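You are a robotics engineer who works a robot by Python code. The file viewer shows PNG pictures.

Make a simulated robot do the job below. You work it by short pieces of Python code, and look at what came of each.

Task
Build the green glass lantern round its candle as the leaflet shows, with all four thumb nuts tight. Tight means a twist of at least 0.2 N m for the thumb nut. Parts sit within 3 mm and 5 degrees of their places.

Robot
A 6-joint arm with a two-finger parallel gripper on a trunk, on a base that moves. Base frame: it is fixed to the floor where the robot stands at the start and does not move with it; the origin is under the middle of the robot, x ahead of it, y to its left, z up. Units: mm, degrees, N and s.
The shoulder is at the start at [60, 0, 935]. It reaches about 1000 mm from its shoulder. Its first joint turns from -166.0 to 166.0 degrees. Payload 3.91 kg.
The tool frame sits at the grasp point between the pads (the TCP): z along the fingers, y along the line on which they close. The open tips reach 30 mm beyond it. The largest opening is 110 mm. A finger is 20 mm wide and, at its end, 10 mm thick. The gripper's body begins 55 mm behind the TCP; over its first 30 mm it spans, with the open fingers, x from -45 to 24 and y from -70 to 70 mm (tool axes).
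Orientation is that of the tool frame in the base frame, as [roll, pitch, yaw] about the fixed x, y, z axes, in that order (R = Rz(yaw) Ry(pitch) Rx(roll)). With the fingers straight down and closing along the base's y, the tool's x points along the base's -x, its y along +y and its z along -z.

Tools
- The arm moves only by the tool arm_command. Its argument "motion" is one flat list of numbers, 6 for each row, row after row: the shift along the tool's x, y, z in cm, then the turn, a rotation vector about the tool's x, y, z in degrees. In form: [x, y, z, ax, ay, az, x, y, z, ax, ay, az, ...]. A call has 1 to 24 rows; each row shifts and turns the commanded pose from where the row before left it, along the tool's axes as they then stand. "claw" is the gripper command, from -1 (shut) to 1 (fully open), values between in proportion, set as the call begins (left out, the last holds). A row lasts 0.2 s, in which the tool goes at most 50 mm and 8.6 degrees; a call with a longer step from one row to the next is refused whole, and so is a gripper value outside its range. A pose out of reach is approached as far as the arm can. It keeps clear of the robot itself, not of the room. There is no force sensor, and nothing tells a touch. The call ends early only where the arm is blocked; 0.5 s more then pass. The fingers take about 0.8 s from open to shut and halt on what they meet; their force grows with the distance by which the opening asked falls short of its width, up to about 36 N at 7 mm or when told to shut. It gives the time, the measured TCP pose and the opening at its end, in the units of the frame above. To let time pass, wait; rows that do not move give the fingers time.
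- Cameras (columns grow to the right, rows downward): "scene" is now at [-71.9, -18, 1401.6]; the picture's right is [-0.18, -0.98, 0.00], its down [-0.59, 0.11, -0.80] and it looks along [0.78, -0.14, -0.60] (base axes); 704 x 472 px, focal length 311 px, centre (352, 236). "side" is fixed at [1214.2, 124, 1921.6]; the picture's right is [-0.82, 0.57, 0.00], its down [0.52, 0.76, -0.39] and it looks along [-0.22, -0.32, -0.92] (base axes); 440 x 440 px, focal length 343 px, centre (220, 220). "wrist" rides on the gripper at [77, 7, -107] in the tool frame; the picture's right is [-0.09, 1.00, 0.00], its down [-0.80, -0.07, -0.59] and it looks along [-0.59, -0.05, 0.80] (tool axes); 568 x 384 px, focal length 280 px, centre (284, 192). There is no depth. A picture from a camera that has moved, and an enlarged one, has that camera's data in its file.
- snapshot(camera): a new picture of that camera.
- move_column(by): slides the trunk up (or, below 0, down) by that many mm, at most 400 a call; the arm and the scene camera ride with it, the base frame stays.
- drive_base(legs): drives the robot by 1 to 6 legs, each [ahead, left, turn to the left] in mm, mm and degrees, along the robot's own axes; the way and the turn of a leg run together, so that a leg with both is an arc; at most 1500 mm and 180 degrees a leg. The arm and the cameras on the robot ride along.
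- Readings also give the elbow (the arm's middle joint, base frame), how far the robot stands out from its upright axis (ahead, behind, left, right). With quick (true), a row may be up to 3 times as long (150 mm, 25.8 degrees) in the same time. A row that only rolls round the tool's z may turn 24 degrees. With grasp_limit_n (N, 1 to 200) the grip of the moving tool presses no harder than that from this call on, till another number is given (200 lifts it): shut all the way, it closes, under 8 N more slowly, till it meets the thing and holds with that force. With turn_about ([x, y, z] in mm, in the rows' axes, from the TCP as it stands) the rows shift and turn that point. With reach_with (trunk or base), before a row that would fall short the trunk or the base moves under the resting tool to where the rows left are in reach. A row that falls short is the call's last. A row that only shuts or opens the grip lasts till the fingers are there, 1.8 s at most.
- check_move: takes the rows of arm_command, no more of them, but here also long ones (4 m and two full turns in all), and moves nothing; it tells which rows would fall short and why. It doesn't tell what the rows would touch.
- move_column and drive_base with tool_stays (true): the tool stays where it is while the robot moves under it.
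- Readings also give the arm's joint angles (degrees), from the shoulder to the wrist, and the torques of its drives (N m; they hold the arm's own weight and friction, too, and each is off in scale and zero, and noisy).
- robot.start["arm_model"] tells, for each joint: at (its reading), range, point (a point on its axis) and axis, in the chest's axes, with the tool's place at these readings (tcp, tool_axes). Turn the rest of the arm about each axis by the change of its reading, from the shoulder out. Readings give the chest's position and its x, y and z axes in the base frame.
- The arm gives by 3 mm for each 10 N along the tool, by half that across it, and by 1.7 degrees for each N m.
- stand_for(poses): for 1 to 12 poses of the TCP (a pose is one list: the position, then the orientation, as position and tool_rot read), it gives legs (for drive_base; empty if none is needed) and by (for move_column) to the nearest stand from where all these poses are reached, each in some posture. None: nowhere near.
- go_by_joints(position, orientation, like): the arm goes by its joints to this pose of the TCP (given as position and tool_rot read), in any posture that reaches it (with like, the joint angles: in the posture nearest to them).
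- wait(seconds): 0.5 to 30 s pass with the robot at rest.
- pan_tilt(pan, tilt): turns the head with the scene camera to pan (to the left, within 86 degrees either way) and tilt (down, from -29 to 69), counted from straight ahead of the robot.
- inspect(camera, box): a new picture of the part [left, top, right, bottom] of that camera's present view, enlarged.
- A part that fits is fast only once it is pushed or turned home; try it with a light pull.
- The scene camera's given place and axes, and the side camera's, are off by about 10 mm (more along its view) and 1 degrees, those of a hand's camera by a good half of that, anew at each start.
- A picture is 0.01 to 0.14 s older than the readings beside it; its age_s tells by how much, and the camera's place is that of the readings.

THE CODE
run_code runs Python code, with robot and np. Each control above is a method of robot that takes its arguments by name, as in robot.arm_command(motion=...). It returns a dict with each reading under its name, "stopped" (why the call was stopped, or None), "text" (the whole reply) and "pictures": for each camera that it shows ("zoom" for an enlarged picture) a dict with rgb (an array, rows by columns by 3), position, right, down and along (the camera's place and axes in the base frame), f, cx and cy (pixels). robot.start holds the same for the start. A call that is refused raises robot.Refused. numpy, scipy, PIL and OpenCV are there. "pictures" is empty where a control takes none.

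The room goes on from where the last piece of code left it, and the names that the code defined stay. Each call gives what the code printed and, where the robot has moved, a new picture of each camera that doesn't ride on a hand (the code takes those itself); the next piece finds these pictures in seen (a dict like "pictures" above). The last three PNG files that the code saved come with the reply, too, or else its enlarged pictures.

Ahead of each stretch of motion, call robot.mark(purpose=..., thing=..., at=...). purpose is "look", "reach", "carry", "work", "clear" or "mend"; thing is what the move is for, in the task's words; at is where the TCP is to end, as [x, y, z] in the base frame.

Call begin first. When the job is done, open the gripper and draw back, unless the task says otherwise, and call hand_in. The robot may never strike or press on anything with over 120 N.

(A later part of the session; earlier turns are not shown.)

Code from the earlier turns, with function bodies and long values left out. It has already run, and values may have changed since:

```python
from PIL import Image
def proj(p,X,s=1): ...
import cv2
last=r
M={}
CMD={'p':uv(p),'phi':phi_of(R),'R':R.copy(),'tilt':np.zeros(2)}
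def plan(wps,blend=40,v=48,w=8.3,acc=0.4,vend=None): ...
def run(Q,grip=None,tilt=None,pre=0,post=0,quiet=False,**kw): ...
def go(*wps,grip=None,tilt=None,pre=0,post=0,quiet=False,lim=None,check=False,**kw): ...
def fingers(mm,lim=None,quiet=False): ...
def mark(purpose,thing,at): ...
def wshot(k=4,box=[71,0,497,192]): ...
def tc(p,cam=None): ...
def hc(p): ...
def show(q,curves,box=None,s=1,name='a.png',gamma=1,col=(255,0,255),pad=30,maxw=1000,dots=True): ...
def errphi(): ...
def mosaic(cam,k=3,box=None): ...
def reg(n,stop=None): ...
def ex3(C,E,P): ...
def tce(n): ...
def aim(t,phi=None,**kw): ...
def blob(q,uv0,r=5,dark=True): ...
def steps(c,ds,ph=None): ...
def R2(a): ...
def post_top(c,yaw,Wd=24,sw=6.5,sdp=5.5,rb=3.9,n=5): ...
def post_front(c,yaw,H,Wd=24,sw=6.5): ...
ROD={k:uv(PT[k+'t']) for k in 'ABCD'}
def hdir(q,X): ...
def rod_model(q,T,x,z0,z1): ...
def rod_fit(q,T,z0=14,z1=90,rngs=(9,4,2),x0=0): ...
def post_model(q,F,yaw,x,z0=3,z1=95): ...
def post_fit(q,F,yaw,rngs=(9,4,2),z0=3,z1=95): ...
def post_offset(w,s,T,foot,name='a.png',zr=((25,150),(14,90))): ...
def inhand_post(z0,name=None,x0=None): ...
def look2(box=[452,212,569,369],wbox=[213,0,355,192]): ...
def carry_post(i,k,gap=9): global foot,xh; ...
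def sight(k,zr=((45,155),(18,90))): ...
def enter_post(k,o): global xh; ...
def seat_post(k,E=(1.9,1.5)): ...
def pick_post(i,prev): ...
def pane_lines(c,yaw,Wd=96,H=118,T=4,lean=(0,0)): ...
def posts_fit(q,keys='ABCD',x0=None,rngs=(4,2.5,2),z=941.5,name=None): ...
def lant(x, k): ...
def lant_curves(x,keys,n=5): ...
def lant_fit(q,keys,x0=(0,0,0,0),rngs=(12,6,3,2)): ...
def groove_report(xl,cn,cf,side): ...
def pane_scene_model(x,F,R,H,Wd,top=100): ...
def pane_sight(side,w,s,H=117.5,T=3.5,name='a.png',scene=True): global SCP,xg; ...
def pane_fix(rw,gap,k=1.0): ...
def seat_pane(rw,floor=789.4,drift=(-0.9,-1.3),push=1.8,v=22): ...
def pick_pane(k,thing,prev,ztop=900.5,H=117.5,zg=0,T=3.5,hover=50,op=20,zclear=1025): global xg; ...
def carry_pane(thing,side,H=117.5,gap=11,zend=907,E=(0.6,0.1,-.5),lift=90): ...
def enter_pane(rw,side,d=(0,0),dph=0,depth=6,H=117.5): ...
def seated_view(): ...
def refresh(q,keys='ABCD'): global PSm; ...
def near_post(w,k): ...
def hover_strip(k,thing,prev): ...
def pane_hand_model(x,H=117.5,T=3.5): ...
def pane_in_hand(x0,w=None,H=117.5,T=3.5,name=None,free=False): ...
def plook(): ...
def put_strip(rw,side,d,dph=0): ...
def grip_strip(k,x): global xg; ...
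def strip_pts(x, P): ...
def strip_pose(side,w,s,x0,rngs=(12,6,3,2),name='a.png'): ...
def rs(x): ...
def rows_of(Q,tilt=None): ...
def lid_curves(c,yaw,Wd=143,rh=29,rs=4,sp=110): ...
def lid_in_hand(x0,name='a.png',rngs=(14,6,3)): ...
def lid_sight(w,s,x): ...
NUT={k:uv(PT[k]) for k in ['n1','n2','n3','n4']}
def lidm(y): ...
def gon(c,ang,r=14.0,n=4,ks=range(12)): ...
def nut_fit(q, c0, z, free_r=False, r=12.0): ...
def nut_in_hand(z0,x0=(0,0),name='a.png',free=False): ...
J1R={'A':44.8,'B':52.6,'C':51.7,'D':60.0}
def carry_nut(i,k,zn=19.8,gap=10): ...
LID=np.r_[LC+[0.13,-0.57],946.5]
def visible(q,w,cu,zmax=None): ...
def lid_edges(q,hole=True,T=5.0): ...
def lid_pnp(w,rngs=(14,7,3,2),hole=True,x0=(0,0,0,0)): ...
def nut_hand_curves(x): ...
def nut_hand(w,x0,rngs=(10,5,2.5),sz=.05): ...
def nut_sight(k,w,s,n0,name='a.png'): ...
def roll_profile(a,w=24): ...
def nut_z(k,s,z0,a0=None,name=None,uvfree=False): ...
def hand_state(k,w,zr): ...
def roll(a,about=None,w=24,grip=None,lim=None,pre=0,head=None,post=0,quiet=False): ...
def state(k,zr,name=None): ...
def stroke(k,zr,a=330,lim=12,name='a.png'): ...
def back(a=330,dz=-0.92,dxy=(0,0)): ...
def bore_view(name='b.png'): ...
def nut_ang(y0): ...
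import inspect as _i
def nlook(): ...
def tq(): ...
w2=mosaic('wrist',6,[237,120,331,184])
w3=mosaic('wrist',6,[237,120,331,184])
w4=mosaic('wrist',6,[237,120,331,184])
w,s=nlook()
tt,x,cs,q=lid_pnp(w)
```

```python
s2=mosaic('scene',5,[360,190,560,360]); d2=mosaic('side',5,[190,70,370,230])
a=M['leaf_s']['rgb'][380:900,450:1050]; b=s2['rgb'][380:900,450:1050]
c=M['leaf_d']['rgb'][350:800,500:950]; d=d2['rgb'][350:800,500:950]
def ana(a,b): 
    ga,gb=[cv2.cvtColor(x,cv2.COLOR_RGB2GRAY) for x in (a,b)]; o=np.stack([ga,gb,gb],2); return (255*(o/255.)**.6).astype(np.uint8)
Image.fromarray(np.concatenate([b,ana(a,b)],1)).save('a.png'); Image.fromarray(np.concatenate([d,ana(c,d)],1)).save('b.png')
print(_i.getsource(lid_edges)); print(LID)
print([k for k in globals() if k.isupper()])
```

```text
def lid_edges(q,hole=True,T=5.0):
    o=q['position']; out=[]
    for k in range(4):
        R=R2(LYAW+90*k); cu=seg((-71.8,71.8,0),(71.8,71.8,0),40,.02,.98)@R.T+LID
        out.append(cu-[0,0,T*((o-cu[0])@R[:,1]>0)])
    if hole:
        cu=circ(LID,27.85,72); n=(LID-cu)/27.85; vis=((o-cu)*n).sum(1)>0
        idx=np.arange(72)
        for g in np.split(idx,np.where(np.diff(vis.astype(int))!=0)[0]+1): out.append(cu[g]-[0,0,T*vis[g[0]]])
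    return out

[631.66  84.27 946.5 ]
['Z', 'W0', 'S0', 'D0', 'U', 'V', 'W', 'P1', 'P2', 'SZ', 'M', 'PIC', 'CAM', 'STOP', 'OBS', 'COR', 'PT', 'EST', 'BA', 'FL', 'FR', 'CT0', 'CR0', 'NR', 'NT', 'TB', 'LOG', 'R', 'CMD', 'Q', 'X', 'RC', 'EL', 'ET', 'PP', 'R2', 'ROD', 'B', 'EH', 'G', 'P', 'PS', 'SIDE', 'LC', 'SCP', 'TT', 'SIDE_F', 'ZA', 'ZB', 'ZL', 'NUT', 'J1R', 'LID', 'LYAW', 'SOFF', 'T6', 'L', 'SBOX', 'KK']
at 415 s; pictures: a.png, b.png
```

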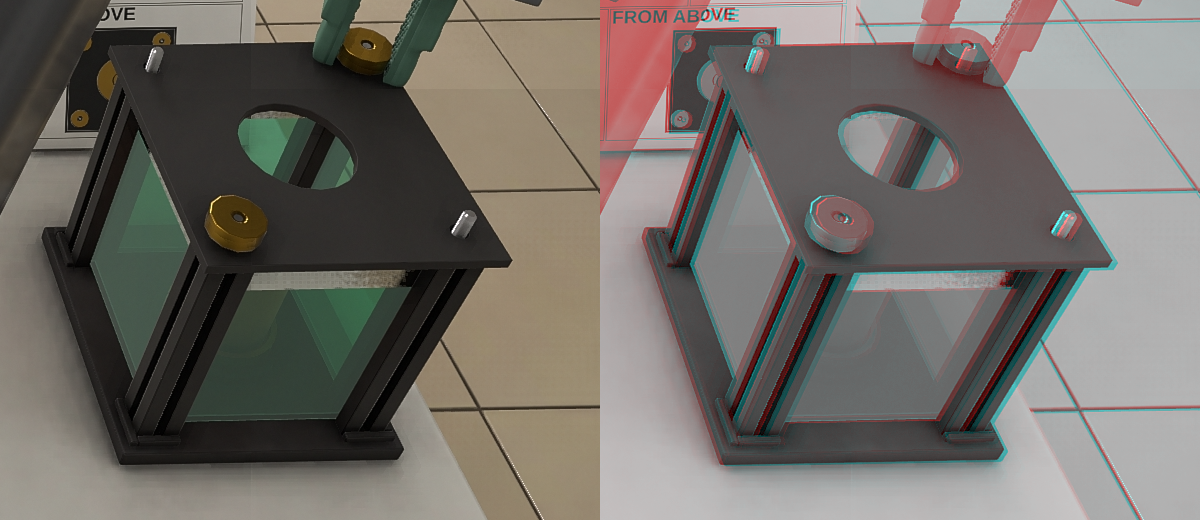

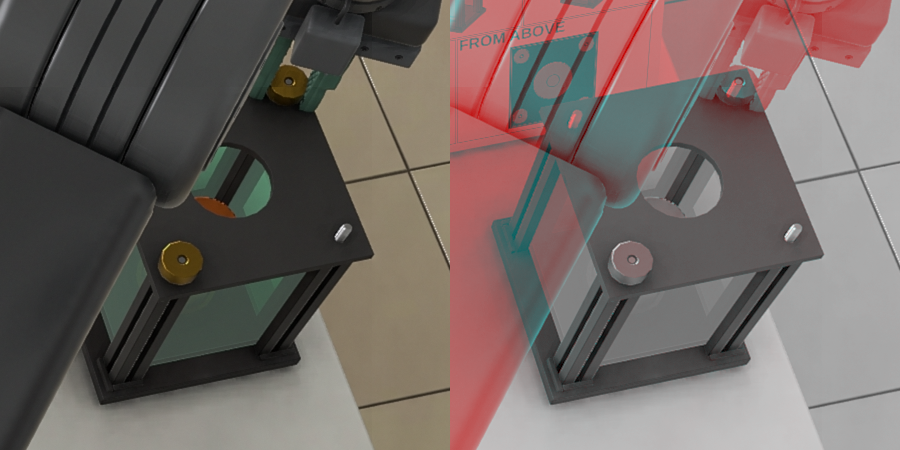

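```python
c=CMD['p'].copy()
mark('clear','thumb nut 2',(c[0],c[1],1030))
n=NUT['n3']
fingers(35); tq()
Q=plan([(c[0],c[1],1035,CMD['phi']+3),(800,c[1]+10,1035),(n[0]-2,n[1]-1,940,45),(n[0]-1.5,n[1]-1,862,50)],blend=[22,60,45],v=49.5)
print(len(Q))
mark('reach','thumb nut 3',(n[0],n[1],818.7))
def runlong(Q,tilt=None,**kw):
    if len(Q)<=24: return run(Q,tilt=tilt,**kw)
    raise ValueError(len(Q))
print(robot.check_move(motion=[float(x) for x in rows_of(Q,(0,0))[0].ravel()][:144])['text'])
print(Q)
Image.new('RGB',(8,8)).save('x.png')
```

```text
t 415.9 at [577.63  28.93 982.25] err [ 0.83  0.06 -0.59] dphi 0.09 tilt [-0.08  0.28] open 35.2  
   J [52.5, 58.2, 0.0, 52.6, -0.4, 69.1, 168.1] T [0.38, -27.97, -0.24, -9.09, -0.88, 0.03, -0.08] trunk [-510.0, 30.0]
   >> T6 net 0.04 dphi 0.09 open 35.2
24
every row is in reach
[[ 576.8    28.88 1002.49 -119.17]
 [ 591.75   29.55 1034.31 -114.89]
 [ 640.72   31.74 1035.   -106.84]
 [ 689.8    33.94 1035.    -98.81]
 [ 738.88   36.14 1035.    -90.78]
 [ 787.96   37.34 1033.8   -82.74]
 [ 836.93   36.47 1030.13  -74.68]
 [ 885.64   33.83 1024.33  -66.65]
 [ 934.3    30.96 1018.26  -58.62]
 [ 982.97   28.1  1012.2   -50.59]
 [1031.63   25.23 1006.14  -42.57]
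 [1080.3    22.36 1000.07  -34.54]
 [1128.96   19.49  994.01  -26.51]
 [1177.63   16.62  987.94  -18.48]
 [1226.29   13.76  981.88  -10.45]
 [1274.96   10.89  975.82   -2.42]
 [1323.62    8.02  969.75    5.61]
 [1372.28    5.15  963.69   13.64]
 [1420.95    2.29  957.62   21.67]
 [1469.61   -0.58  951.56   29.69]
 [1518.27   -3.45  945.47   37.72]
 [1557.62   -5.76  920.24   45.5 ]
 [1562.76   -6.05  881.65   48.74]
 [1562.89   -6.05  862.     50.  ]]
at 416 s; pictures: scene, side, x.png
```

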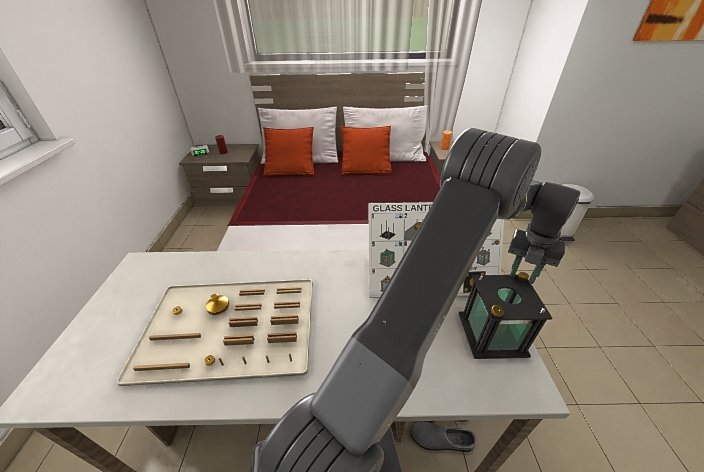

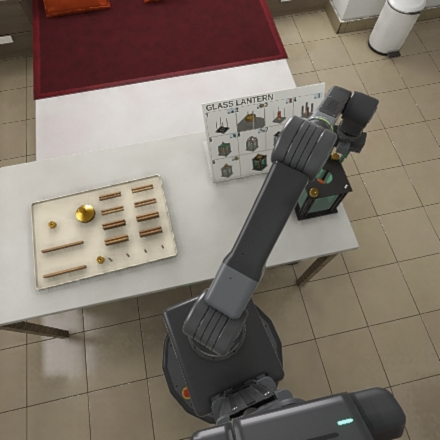

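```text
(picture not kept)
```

```python
run(Q,tilt=(0,0))
w=wshot(); q=tc(w); y=nut_fit(q,n[:2],798.3,True)
a=show(q,gon([*y[:2],798.3],y[2],y[3]),name='a.png',maxw=700,pad=250)
d3=mosaic('side',5,[190,70,370,230]); M['side_n2']=d3
c=M['leaf_d']['rgb'][350:800,500:950]; d=d3['rgb'][350:800,500:950]
Image.fromarray(np.concatenate([d,ana(c,d)],1)).resize((1800,900),Image.LANCZOS).save('b.png')
```

```text
t 421.7 at [1563.86   -5.59  860.  ] err [ 0.97  0.46 -2.  ] dphi -0.09 tilt [-0.11  0.32] open 35.2  
   J [-40.8, 70.9, 0.0, 47.5, 0.3, 61.7, 90.9] T [0.09, -31.19, 0.14, -8.23, -0.71, -0.1, -0.16] trunk [-510.0, 30.0]
nut [1563.78   -4.5    -9.54   12.18] bore [1564.66   -4.81] score 0.63
at 422 s; pictures: scene, side, a.png, b.png
```

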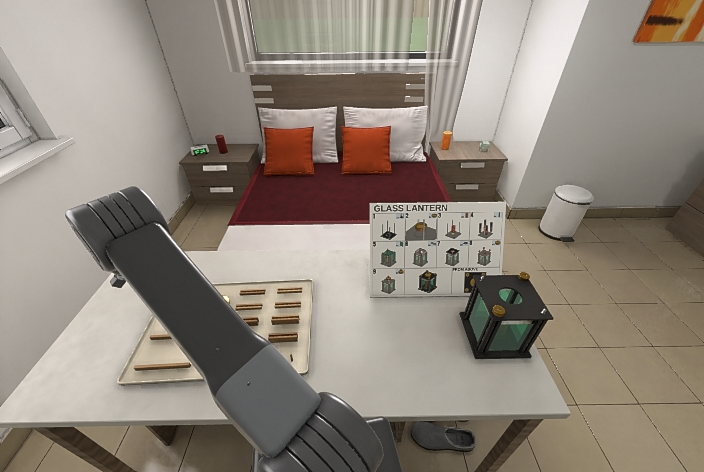

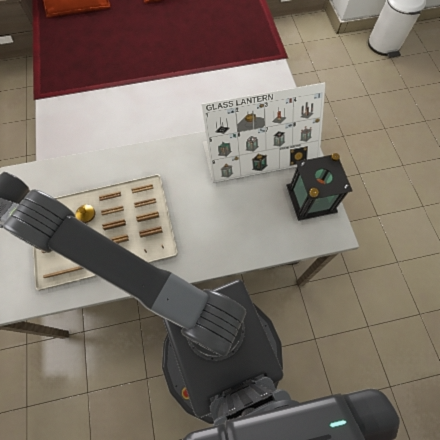

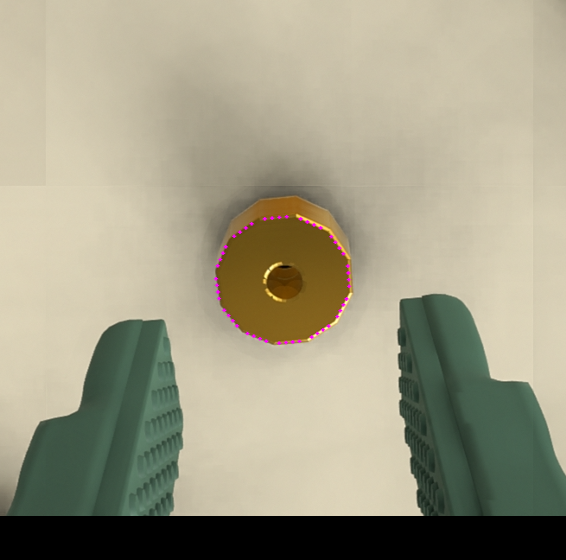

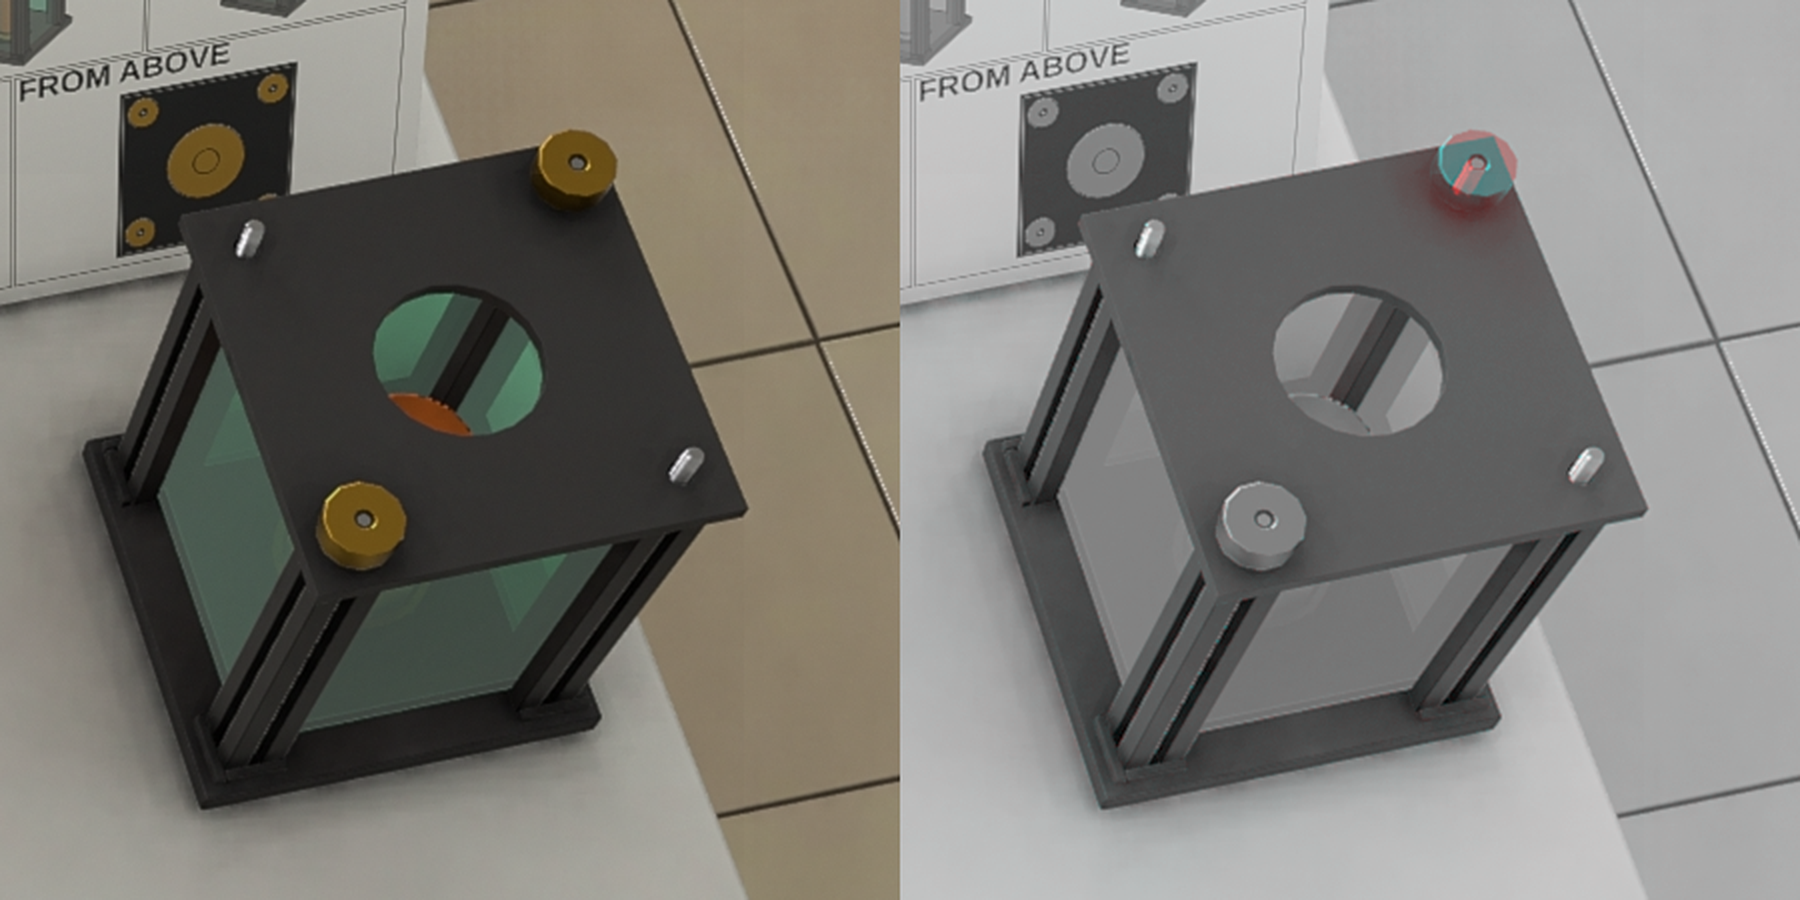

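```python
go((1562.7,-5.2,819.3,50.4),v=22)
y=nut_in_hand(19.3,name='a.png')
```

```text
t 422.8 at [1564.49   -3.47  816.75] err [ 1.79  1.73 -2.55] dphi -0.50 tilt [-0.19  0.35] open 35.2  
   J [-41.0, 74.7, 0.0, 47.1, 0.3, 58.4, 91.0] T [0.33, -32.18, 0.11, -7.84, -0.77, -0.13, -0.19] trunk [-510.0, 30.0]
nut [-1.13  0.79 -0.31 12.24] bore [-0.83  1.56] score 0.61
at 423 s; pictures: scene, side, a.png
```

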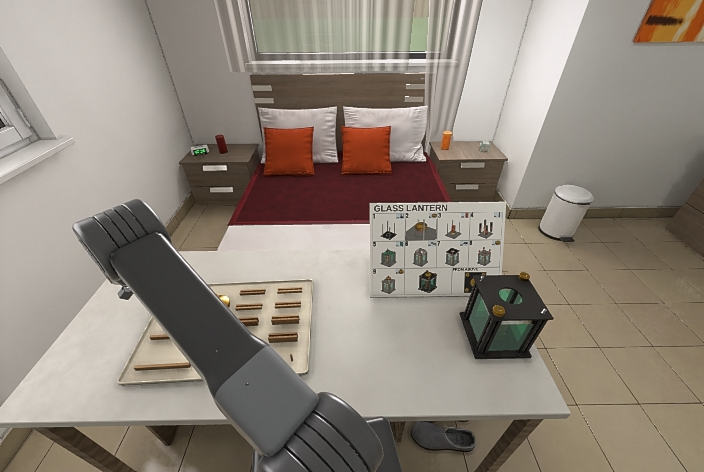

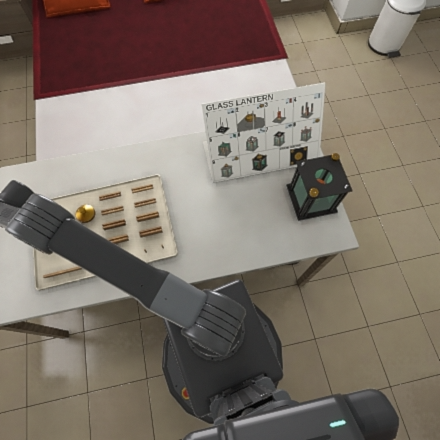

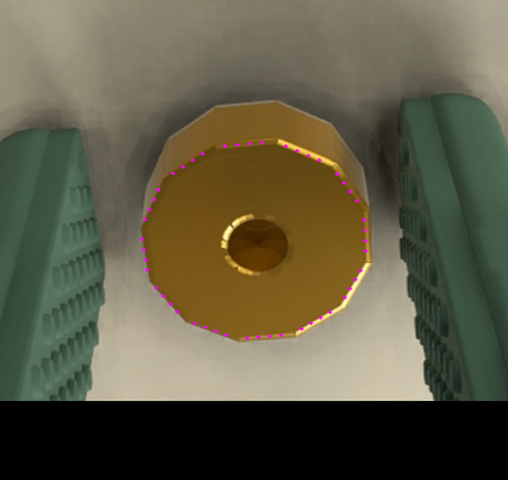

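```python
fingers(0,lim=12)
y=nut_in_hand(18.8,name=None)
assert 23.5<last['opening']<25.5
def carry_nut(i,k,zn=19.5,gap=10,off=(0.3,1.5)):
    T=ROD[k]; c=CMD['p'].copy(); ph=100.3-J1R[k]+165
    mark('carry','thumb nut %d'%i,(T[0],T[1],960.5+zn+6))
    t=np.r_[T[:2]-off,960.5+gap+zn+15]
    Q=plan([(c[0],c[1],c[2]+95,CMD['phi']+4),(800,t[1]+(c[1]-t[1])*.2,1045),(t[0],t[1],1042,ph),(t[0],t[1],t[2]+14,ph)],blend=[70,70,14],v=49.8,w=8.5)
    E=steps(t,[(0,0,6),(0,0,2),(0,0,0)],ph); print(len(Q)+3)
    if len(Q)+3<=24: run(np.r_[Q,E],tilt=(0,-.05))
    elif len(Q)<=24:
        run(Q,tilt=(0,-.05)); return t
    else: raise ValueError(len(Q))
KK='A'
t=carry_nut(3,'A',zn=19)
w,s=nlook()
tt,X,n0=nut_sight('A',w,s,[y[0],y[1],18.8,y[2]])
```

```text
t 424.4 at [1564.34   -3.87  817.04] err [ 1.64  1.33 -2.26] dphi 0.10 tilt [0.09 0.08] open 24.6  
   J [-41.0, 74.6, 0.0, 47.3, 0.3, 57.9, 90.5] T [0.49, -30.9, 0.01, -7.85, -0.73, -0.14, -0.18] trunk [-510.0, 30.0]
nut [-0.68 -0.02  2.01 12.51] bore [-0.42  0.29] score 0.71
26
t 430.0 at [ 686.71   29.88 1016.25] err [ 0.5   1.44 -2.25] dphi -0.11 tilt [0.22 0.14] open 24.6  
   J [44.8, 47.0, 0.0, 68.7, 0.0, 64.5, -165.1] T [-0.01, -25.37, 0.08, -8.55, -0.89, -0.08, -0.06] trunk [-510.0, 30.0]
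TCP [ 685.83   28.38 1016.29] TCP-rod [-0.68 -1.55] real err [-0.38 -0.05 -2.21] nut fit [-1.29 -0.03 18.8   0.98]
nut top - rod tip: wrist [ 0.39 -0.69 36.97] both [ 0.27 -0.76 37.2 ] [0.0, 0.0] in hand [-1.16 -0.   18.57]
at 430 s; pictures: scene, side, a.png
```

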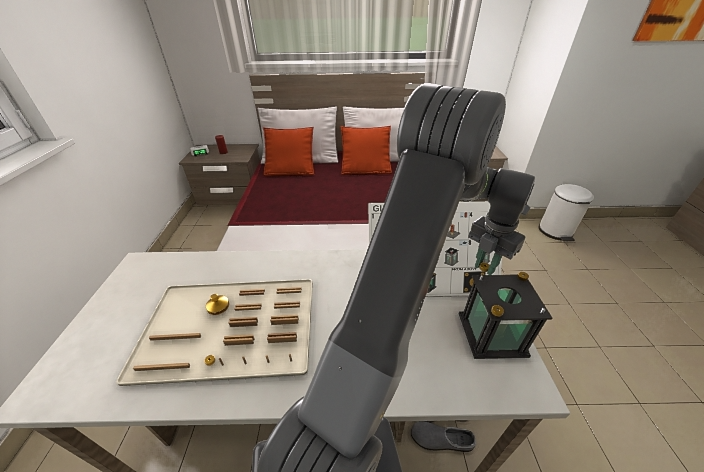

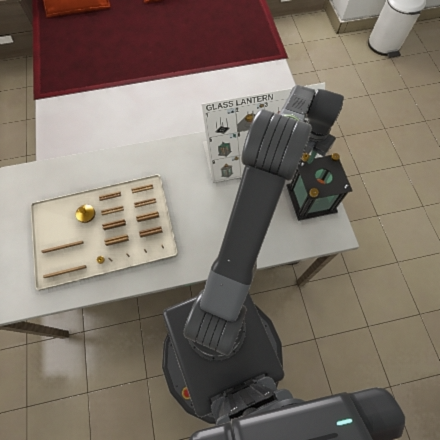

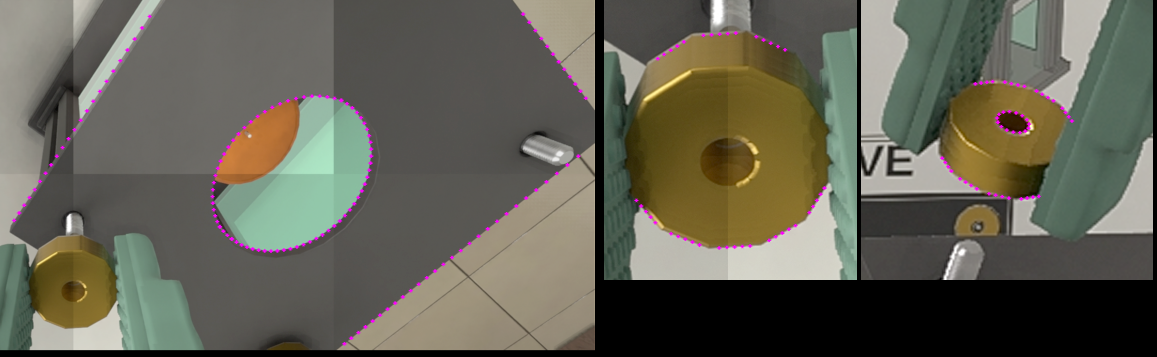

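```python
c=CMD['p'].copy()
run(steps(c,[(-.1,.2,-7),(-.3,.4,-14),(-.3,.4,-19),(-.3,.4,-21.5),(-.3,.4,-21.5)]))
w,s=nlook()
tt,X,n0=nut_sight('A',w,s,[-1.2,0,18.7,1])
```

```text
t 431.2 at [686.77  30.86 994.97] err [ 0.86  2.03 -2.03] dphi -0.02 tilt [0.28 0.2 ] open 24.6  
   J [44.7, 48.5, 0.0, 69.8, 0.0, 61.8, -165.0] T [0.49, -24.52, -0.05, -8.31, -0.81, -0.18, -0.13] trunk [-510.0, 30.0]
TCP [686.65  29.21 994.5 ] TCP-rod [ 0.14 -0.73] real err [ 0.74  0.37 -2.5 ] nut fit [-1.25 -0.03 18.69  1.49]
nut top - rod tip: wrist [ 1.2   0.13 15.28] both [ 1.24  0.09 15.31] [0.1, 0.1] in hand [-1.25 -0.08 18.67]
at 431 s; pictures: scene, side, a.png
```

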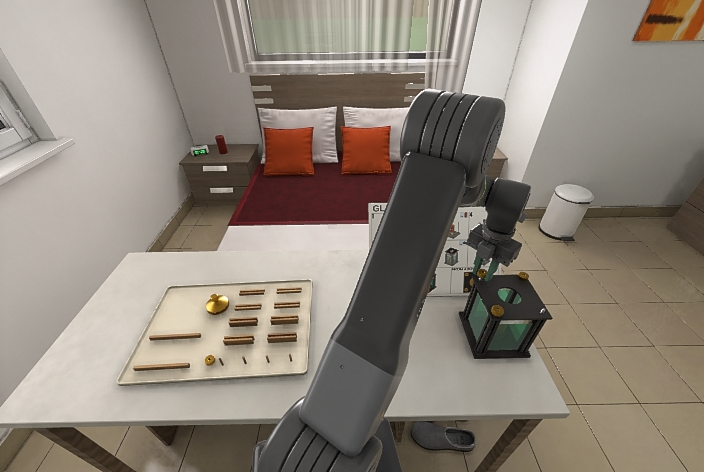

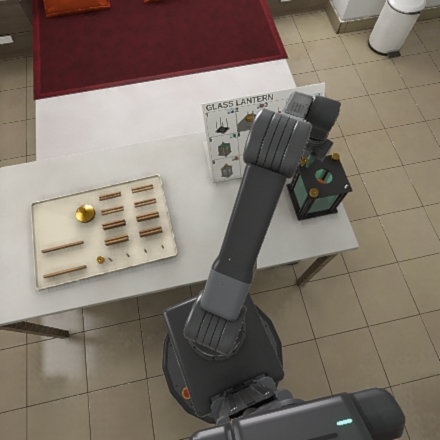

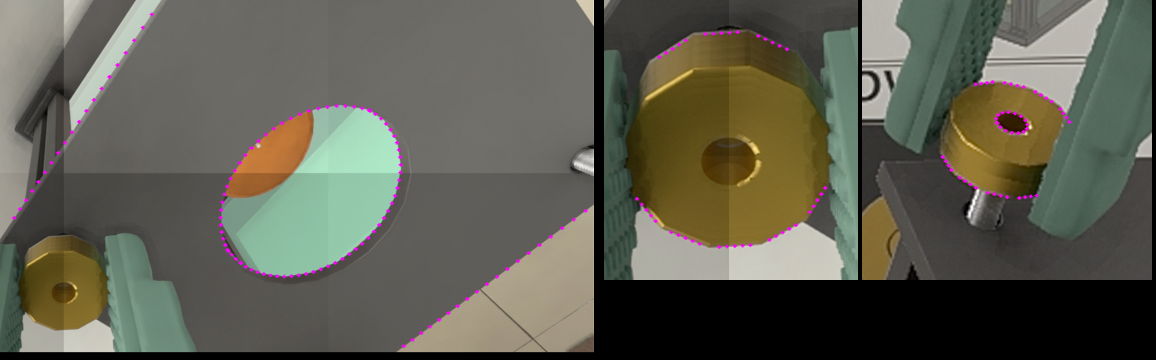

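```python
c=CMD['p'].copy()
run(steps(c,[(-1.0,-.1,-.3),(-1.1,-.1,-1.5),(-1.1,-.1,-4),(-1.1,-.1,-7),(-1.1,-.1,-9.5),(-1.1,-.1,-11.5)]))
z=state('A',6,'a.png')
```

```text
t 432.8 at [685.95  30.81 985.82] err [1.14 2.08 0.32] dphi -0.08 tilt [0.19 0.13] open 23.7  
   J [44.8, 49.5, 0.0, 69.8, 0.0, 60.8, -165.1] T [0.09, -22.15, 0.16, -7.46, -0.48, -0.09, -0.15] trunk [-510.0, 30.0]
  nut z 5.34 ang 3.6 side 0.21 | TCP-rod [-1.37 -1.25 24.63] real err [ 0.33 -0.05 -0.34] | nut in hand [-1.78  0.07 19.29] seen [-2.23  0.31 19.28  1.41] | T6 -0.15 dphi -0.08
at 433 s; pictures: scene, side, a.png
```

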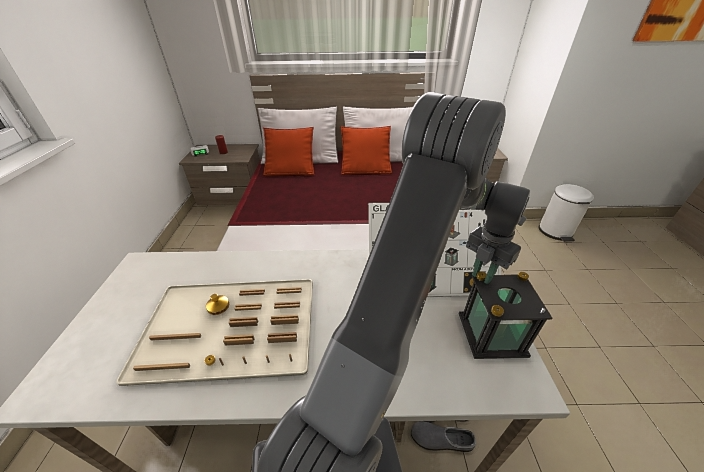

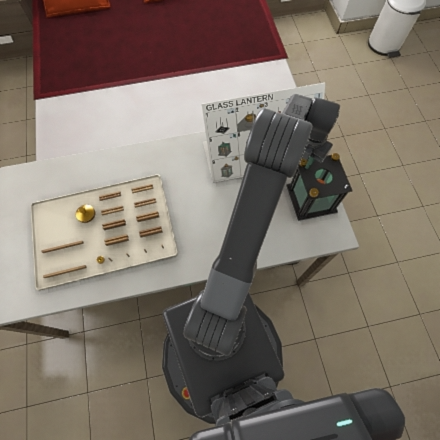

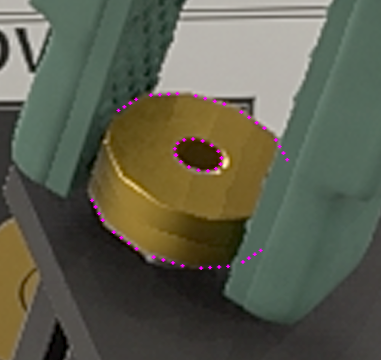

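```python
mark('work','thumb nut 3',CMD['p']-[0,0,1])
roll(330,about=(-1.5,0),w=22,head=[0,0,-0.8])
z=state('A',4.5,'a.png'); print(CMD['p']-ROD['A'])
```

```text
t 436.6 at [686.63  29.47 984.26] err [ 1.18  1.17 -0.44] dphi -0.20 tilt [0.17 0.29] open 23.7  
   J [44.7, 49.6, 0.0, 69.8, -0.2, 60.7, 165.2] T [-0.2, -22.01, -0.07, -7.33, -0.34, 0.02, -0.12] trunk [-510.0, 30.0]
  nut z 4.54 ang 0.8 side 0.09 | TCP-rod [-1.06 -1.95 22.88] real err [-0.   -0.31 -1.29] | nut in hand [-2.08 -0.32 18.36] seen [-1.1   0.13 16.82  7.31] | T6 -0.12 dphi -0.20
[-1.06 -1.64 24.17]
at 437 s; pictures: scene, side, a.png
```

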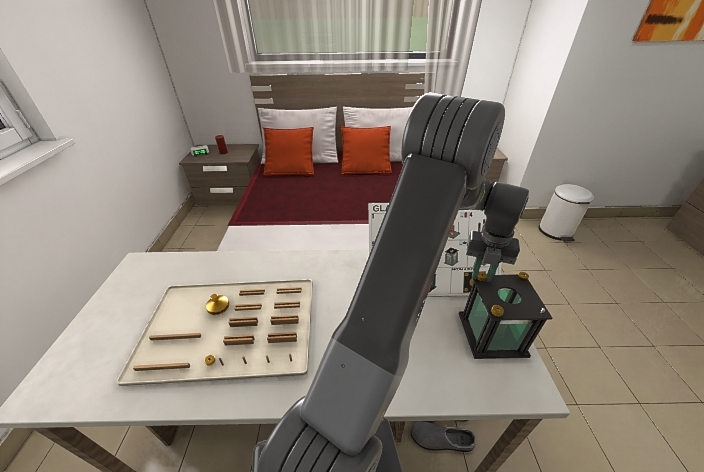

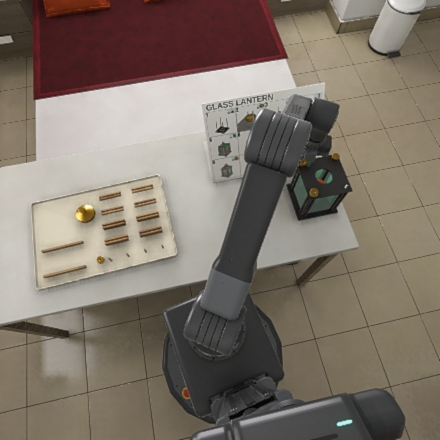

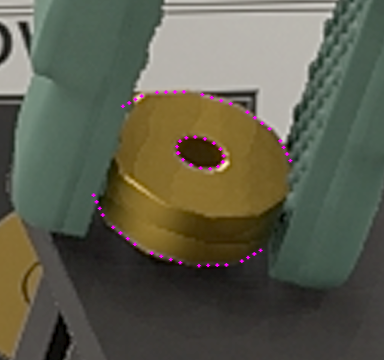

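```python
zr=z[0]
for i in range(3):
    back(330,dz=[0.3,-0.8,-0.8][i],dxy=(0.7,1.2) if i==0 else (0,0))
    z=stroke('A',zr,name='a.png'); 
    if abs(zr-z[0]-0.92)>0.5: print('unexpected'); break
    zr=z[0]
```

```text
t 446.4 at [687.55  30.18 981.48] err [ 1.4   0.69 -3.52] dphi -0.45 tilt [0.09 0.35] open 23.5  
   J [44.7, 49.6, 0.0, 70.3, -0.2, 60.3, 165.4] T [-1.25, -24.73, -0.05, -9.15, -0.64, -0.37, -0.12] trunk [-510.0, 30.0]
  nut z 3.83 ang -13.3 side 0.07 | TCP-rod [-0.38 -0.19 20.13] real err [-0.02  0.25 -4.34] | nut in hand [-0.21 -0.31 16.3 ] seen [ 0.73  0.11 15.12 -7.82] | T6 -0.12 dphi -0.45
t 456.4 at [686.23  29.82 981.89] err [ 0.08  0.33 -2.31] dphi -0.62 tilt [0.09 0.19] open 23.6  
   J [44.7, 49.5, 0.0, 70.4, -0.1, 60.0, 165.6] T [-0.6, -26.62, -0.05, -6.65, -0.53, 0.95, -0.14] trunk [-510.0, 30.0]
  nut z 2.76 ang 8.2 side 0.13 | TCP-rod [-0.81 -1.32 19.74] real err [-0.45 -0.88 -3.93] | nut in hand [-1.45 -0.3  16.99] seen [-0.5   0.14 15.48  7.19] | T6 -0.14 dphi -0.62
t 466.5 at [686.09  29.13 980.14] err [-0.06 -0.36 -3.26] dphi -0.36 tilt [0.1  0.23] open 23.6  
   J [44.7, 49.6, 0.0, 70.4, -0.1, 60.0, 165.2] T [0.7, -27.11, 0.05, -6.11, -0.76, 1.37, -0.08] trunk [-510.0, 30.0]
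  nut z 1.99 ang -12.5 side 0.19 | TCP-rod [-1.1  -1.99 18.6 ] real err [-0.74 -1.55 -4.27] | nut in hand [-2.17 -0.36 16.61] seen [-1.15  0.11 15.21 -7.56] | T6 -0.08 dphi -0.36
at 467 s; pictures: scene, side, a.png
```

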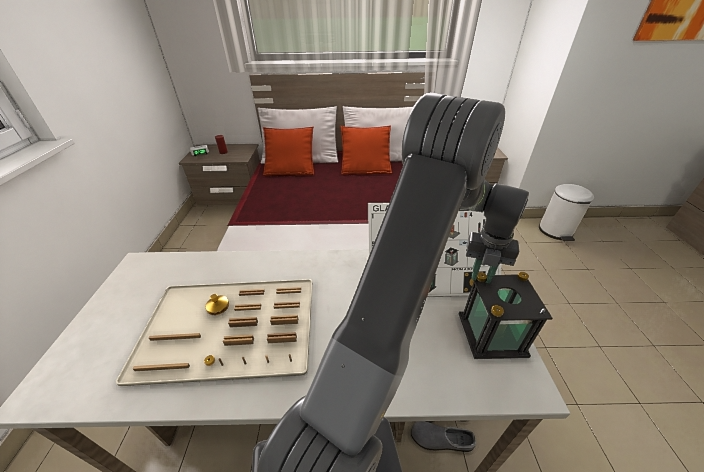

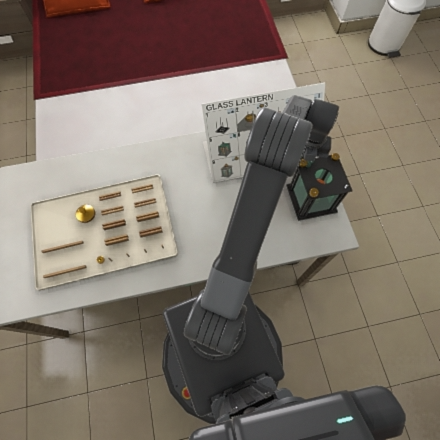

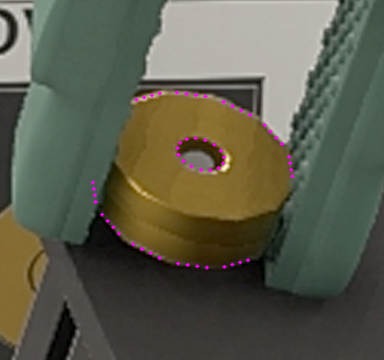

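```python
back(330,dz=1.0)
WS=[mosaic('wrist',6,[237,120,331,184])['rgb']]
roll(100,grip=0,lim=20,pre=5); tq()
WS.append(mosaic('wrist',6,[237,120,331,184])['rgb'])
z=state('A',1.8,'a.png')
Image.fromarray(np.concatenate(WS,1)).save('b.png')
```

```text
t 474.2 at [686.9   30.6  982.45] err [ 0.75  1.11 -1.95] dphi -0.03 tilt [0.08 0.16] open 24.8  
   J [44.7, 49.5, 0.0, 70.3, 0.0, 60.2, -65.0] T [0.94, -24.77, -0.08, -6.63, -0.86, 0.52, -0.14] trunk [-510.0, 30.0]
   >> T6 net -0.03 dphi -0.03 open 24.8
  nut z 1.87 ang 10.7 side 0.27 | TCP-rod [-0.11 -0.17 20.89] real err [ 0.25  0.27 -2.98] | nut in hand [ 0.06  0.13 19.01] seen [-0.01  0.46 19.02 -7.48] | T6 -0.14 dphi -0.03
at 474 s; pictures: scene, side, a.png, b.png
```

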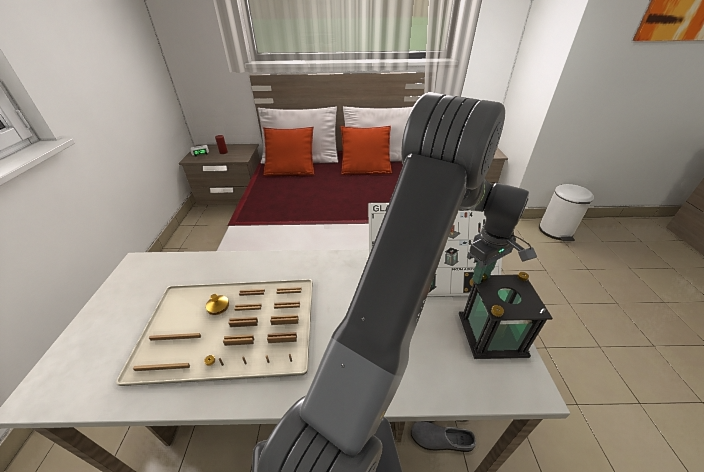

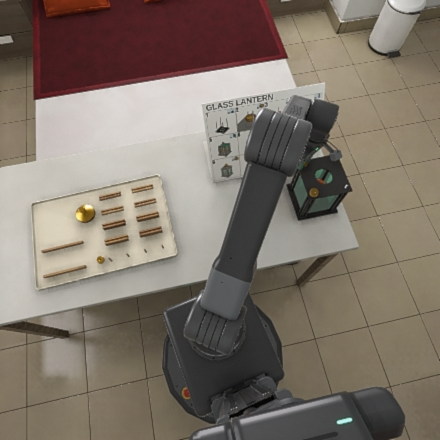

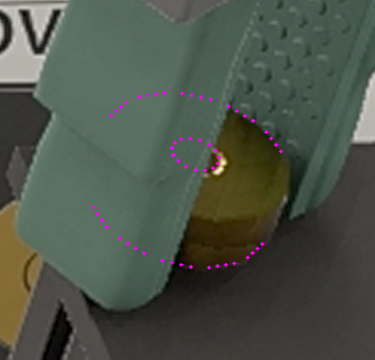

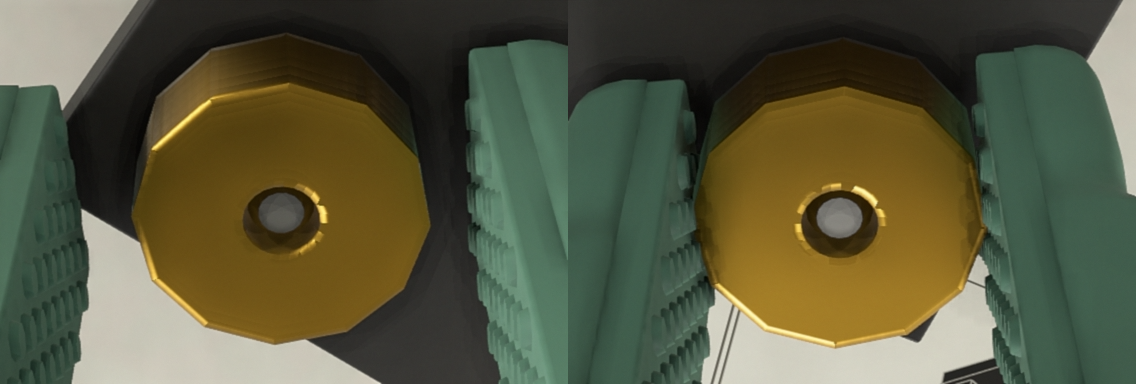

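```python
WS=WS[-1:]
for i in range(3):
    roll(40,w=20,quiet=True); print(last['joint angles'][6],end=''); tq()
    WS.append(mosaic('wrist',6,[237,120,331,184])['rgb'])
    a,b=[cv2.GaussianBlur(cv2.cvtColor(x,cv2.COLOR_RGB2GRAY),(0,0),1) for x in WS[-2:]]
    if last['joint torques'][6]+.115>0.07 or abs(last['opening']-24.8)>.25: break
    break
Image.fromarray(np.concatenate(WS,1)).save('b.png')
```

```text
-24.9   >> T6 net 0.04 dphi -0.38 open 24.8
at 475 s; pictures: scene, side, b.png
```

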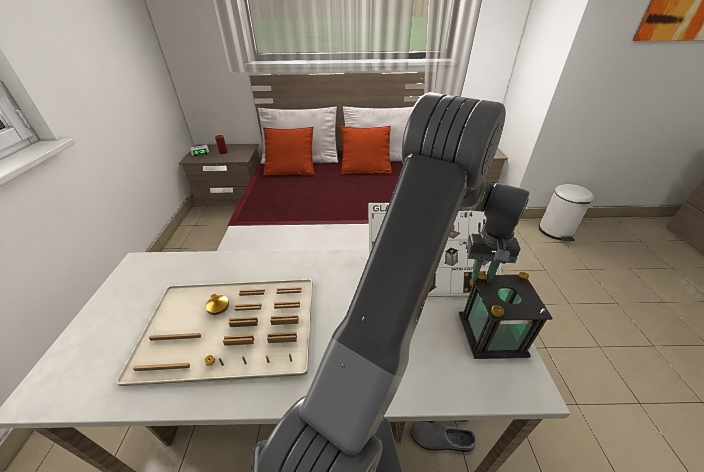

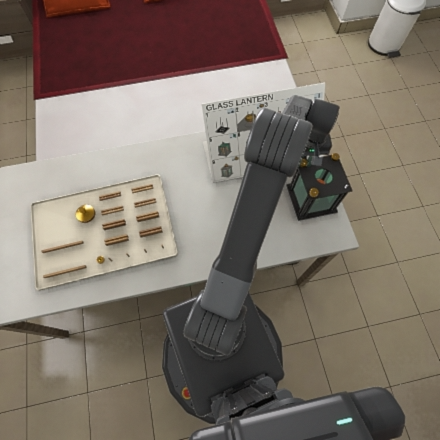

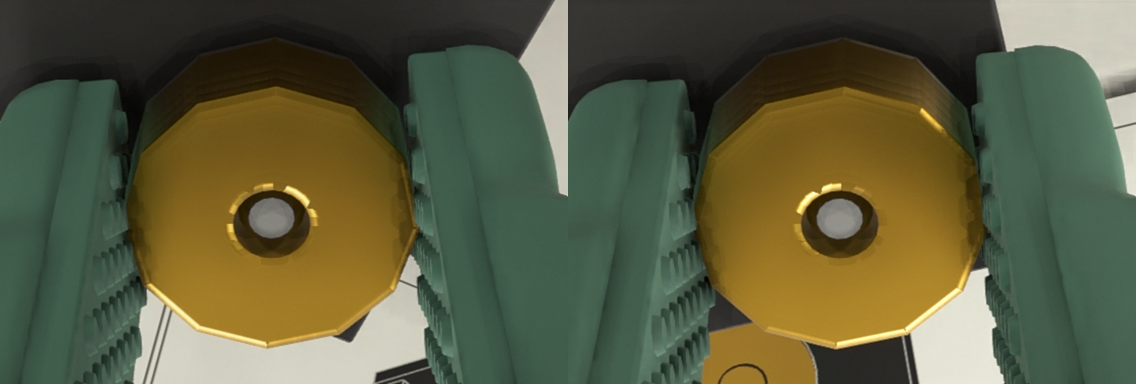

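```python
WREF=mosaic('wrist',6,[237,120,331,184]); HREF=hc(WREF)
def hand_ang(rgb,c=(0,0.3),z=19.0):
    f=rgb.astype(np.float32); g=cv2.GaussianBlur((f[...,0]-f[...,2])/(f.sum(2)+30),(0,0),1.)
    th=np.radians(np.arange(125,235,.5)); rs=np.arange(10.5,15,.03)
    c=np.array(c,float)
    P=np.stack([c[0]+np.outer(np.cos(th),rs),c[1]+np.outer(np.sin(th),rs),np.full((len(th),len(rs)),z)],2)
    p=proj(HREF,P.reshape(-1,3)).reshape(len(th),len(rs),2).astype(np.float32)-.5
    I=cv2.remap(g,p[...,0],p[...,1],cv2.INTER_LINEAR); D=-np.gradient(cv2.GaussianBlur(I,(0,0),2),axis=1)
    r=rs[D.argmax(1)]; best=None
    for a in np.arange(-15,15,.1):
        m=12.5/np.cos(np.radians((np.degrees(th)-a+15)%30-15)); A=np.c_[np.ones_like(th),np.cos(th),np.sin(th)]
        wt=np.ones_like(th)
        for _ in range(3):
            co=np.linalg.lstsq(A*wt[:,None],(r-m)*wt,rcond=None)[0]; e=r-m-A@co; wt=1/np.sqrt(1+(e/.08)**2)
        sc=np.log1p((e/.08)**2).mean()
        if best is None or sc<best[0]: best=(sc,a)
    return best[1],best[0]
print([hand_ang(x) for x in WS])
def tstep(a,w=20,**kw):
    roll(a,w=w,quiet=True,**kw); im=mosaic('wrist',6,[237,120,331,184])['rgb']; WS.append(im); an=hand_ang(im)
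    print('J6',last['joint angles'][6],'in-hand %.1f (%.2f)'%an,end=''); tq(); return an[0]
a0=hand_ang(WS[-1])[0]
for i in range(3):
    a1=tstep(40)
    if last['joint torques'][6]+.115>0.08 or abs((a1-a0+15)%30-15)>2: break
Image.fromarray(np.concatenate(WS[-2:],1)).save('b.png')
```

```text
[(np.float64(-9.30000000000002), np.float64(1.1059927752133236)), (np.float64(-7.100000000000028), np.float64(1.3794600459310353))]
J6 15.3 in-hand 9.5 (1.01)   >> T6 net -0.09 dphi -0.36 open 23.3
at 476 s; pictures: scene, side, b.png
```

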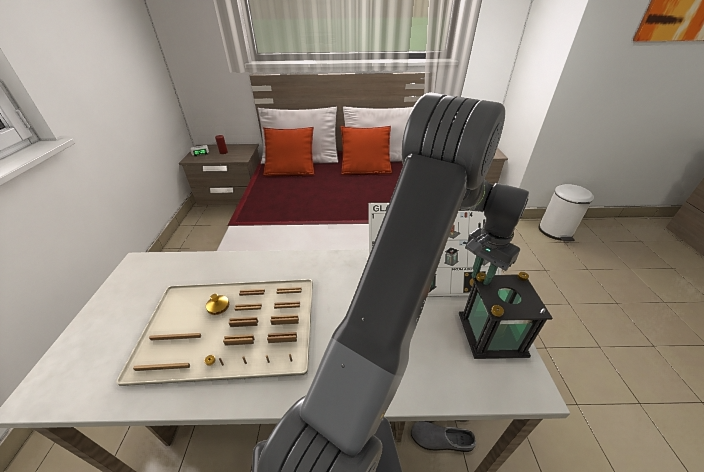

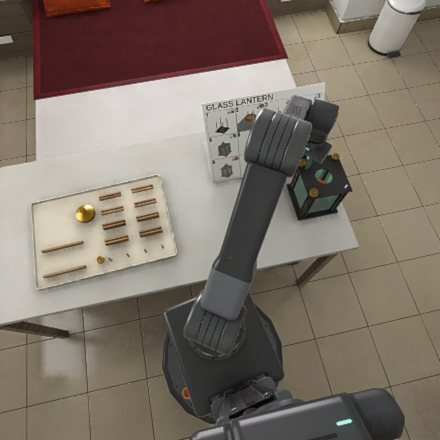

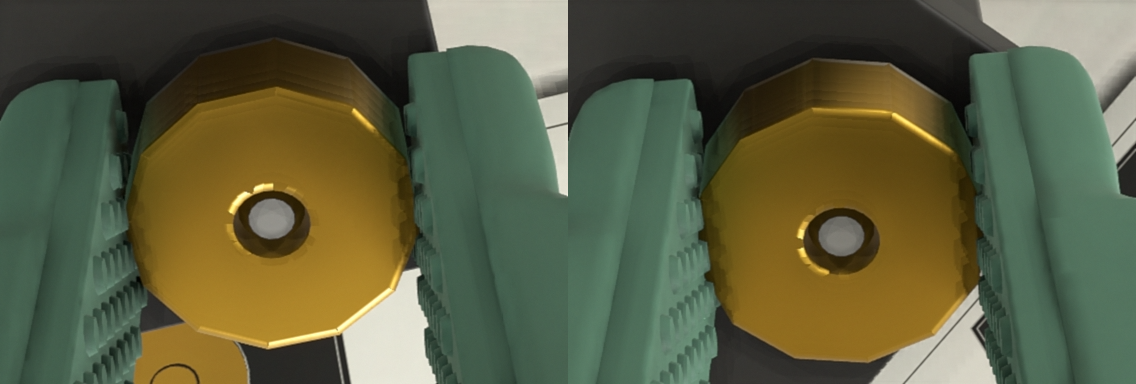

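```python
WS=WS[-1:]
tstep(6,w=4,grip=0,lim=200,pre=4)
tstep(5,w=4)
Image.fromarray(np.concatenate(WS,1)).save('b.png')
```

```text
J6 20.7 in-hand 7.7 (1.14)   >> T6 net 0.09 dphi 0.05 open 23.0
J6 25.8 in-hand 11.6 (1.37)   >> T6 net 0.10 dphi -0.03 open 23.0
at 479 s; pictures: scene, side, b.png
```

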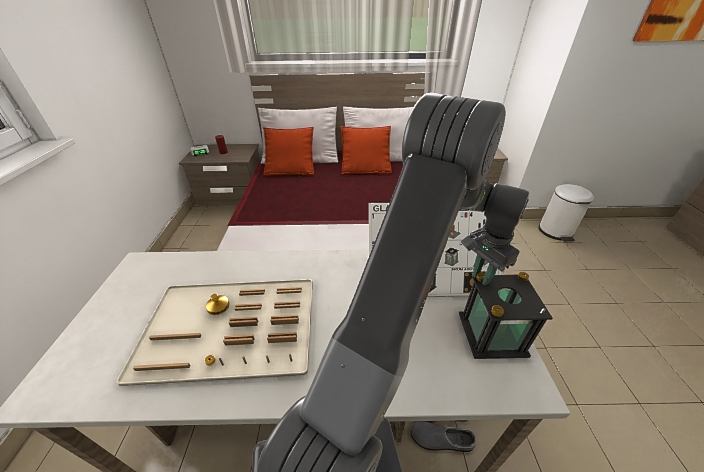

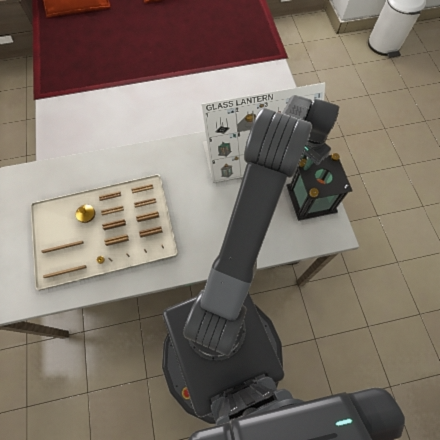

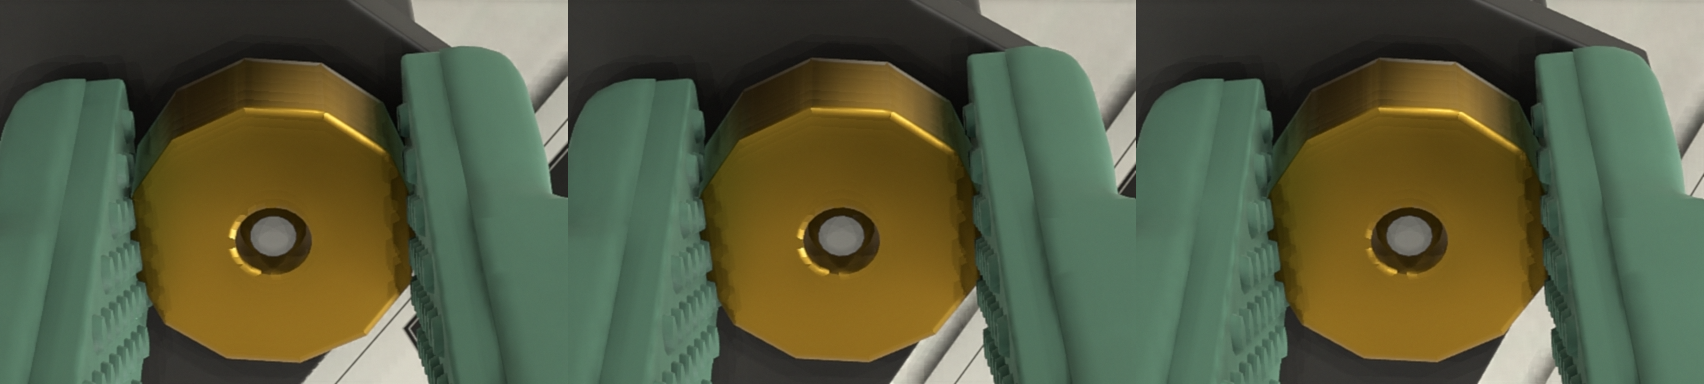

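```python
WS=WS[-1:]
for i in range(2):
    tstep(20,w=8)
    if last['joint torques'][6]+.115>0.33: break
Image.fromarray(np.concatenate(WS,1)).save('b.png')
```

```text
J6 45.7 in-hand 9.8 (1.20)   >> T6 net 0.24 dphi 0.16 open 23.0
J6 65.0 in-hand 7.2 (1.34)   >> T6 net 0.51 dphi 0.96 open 23.7
at 481 s; pictures: scene, side, b.png
```

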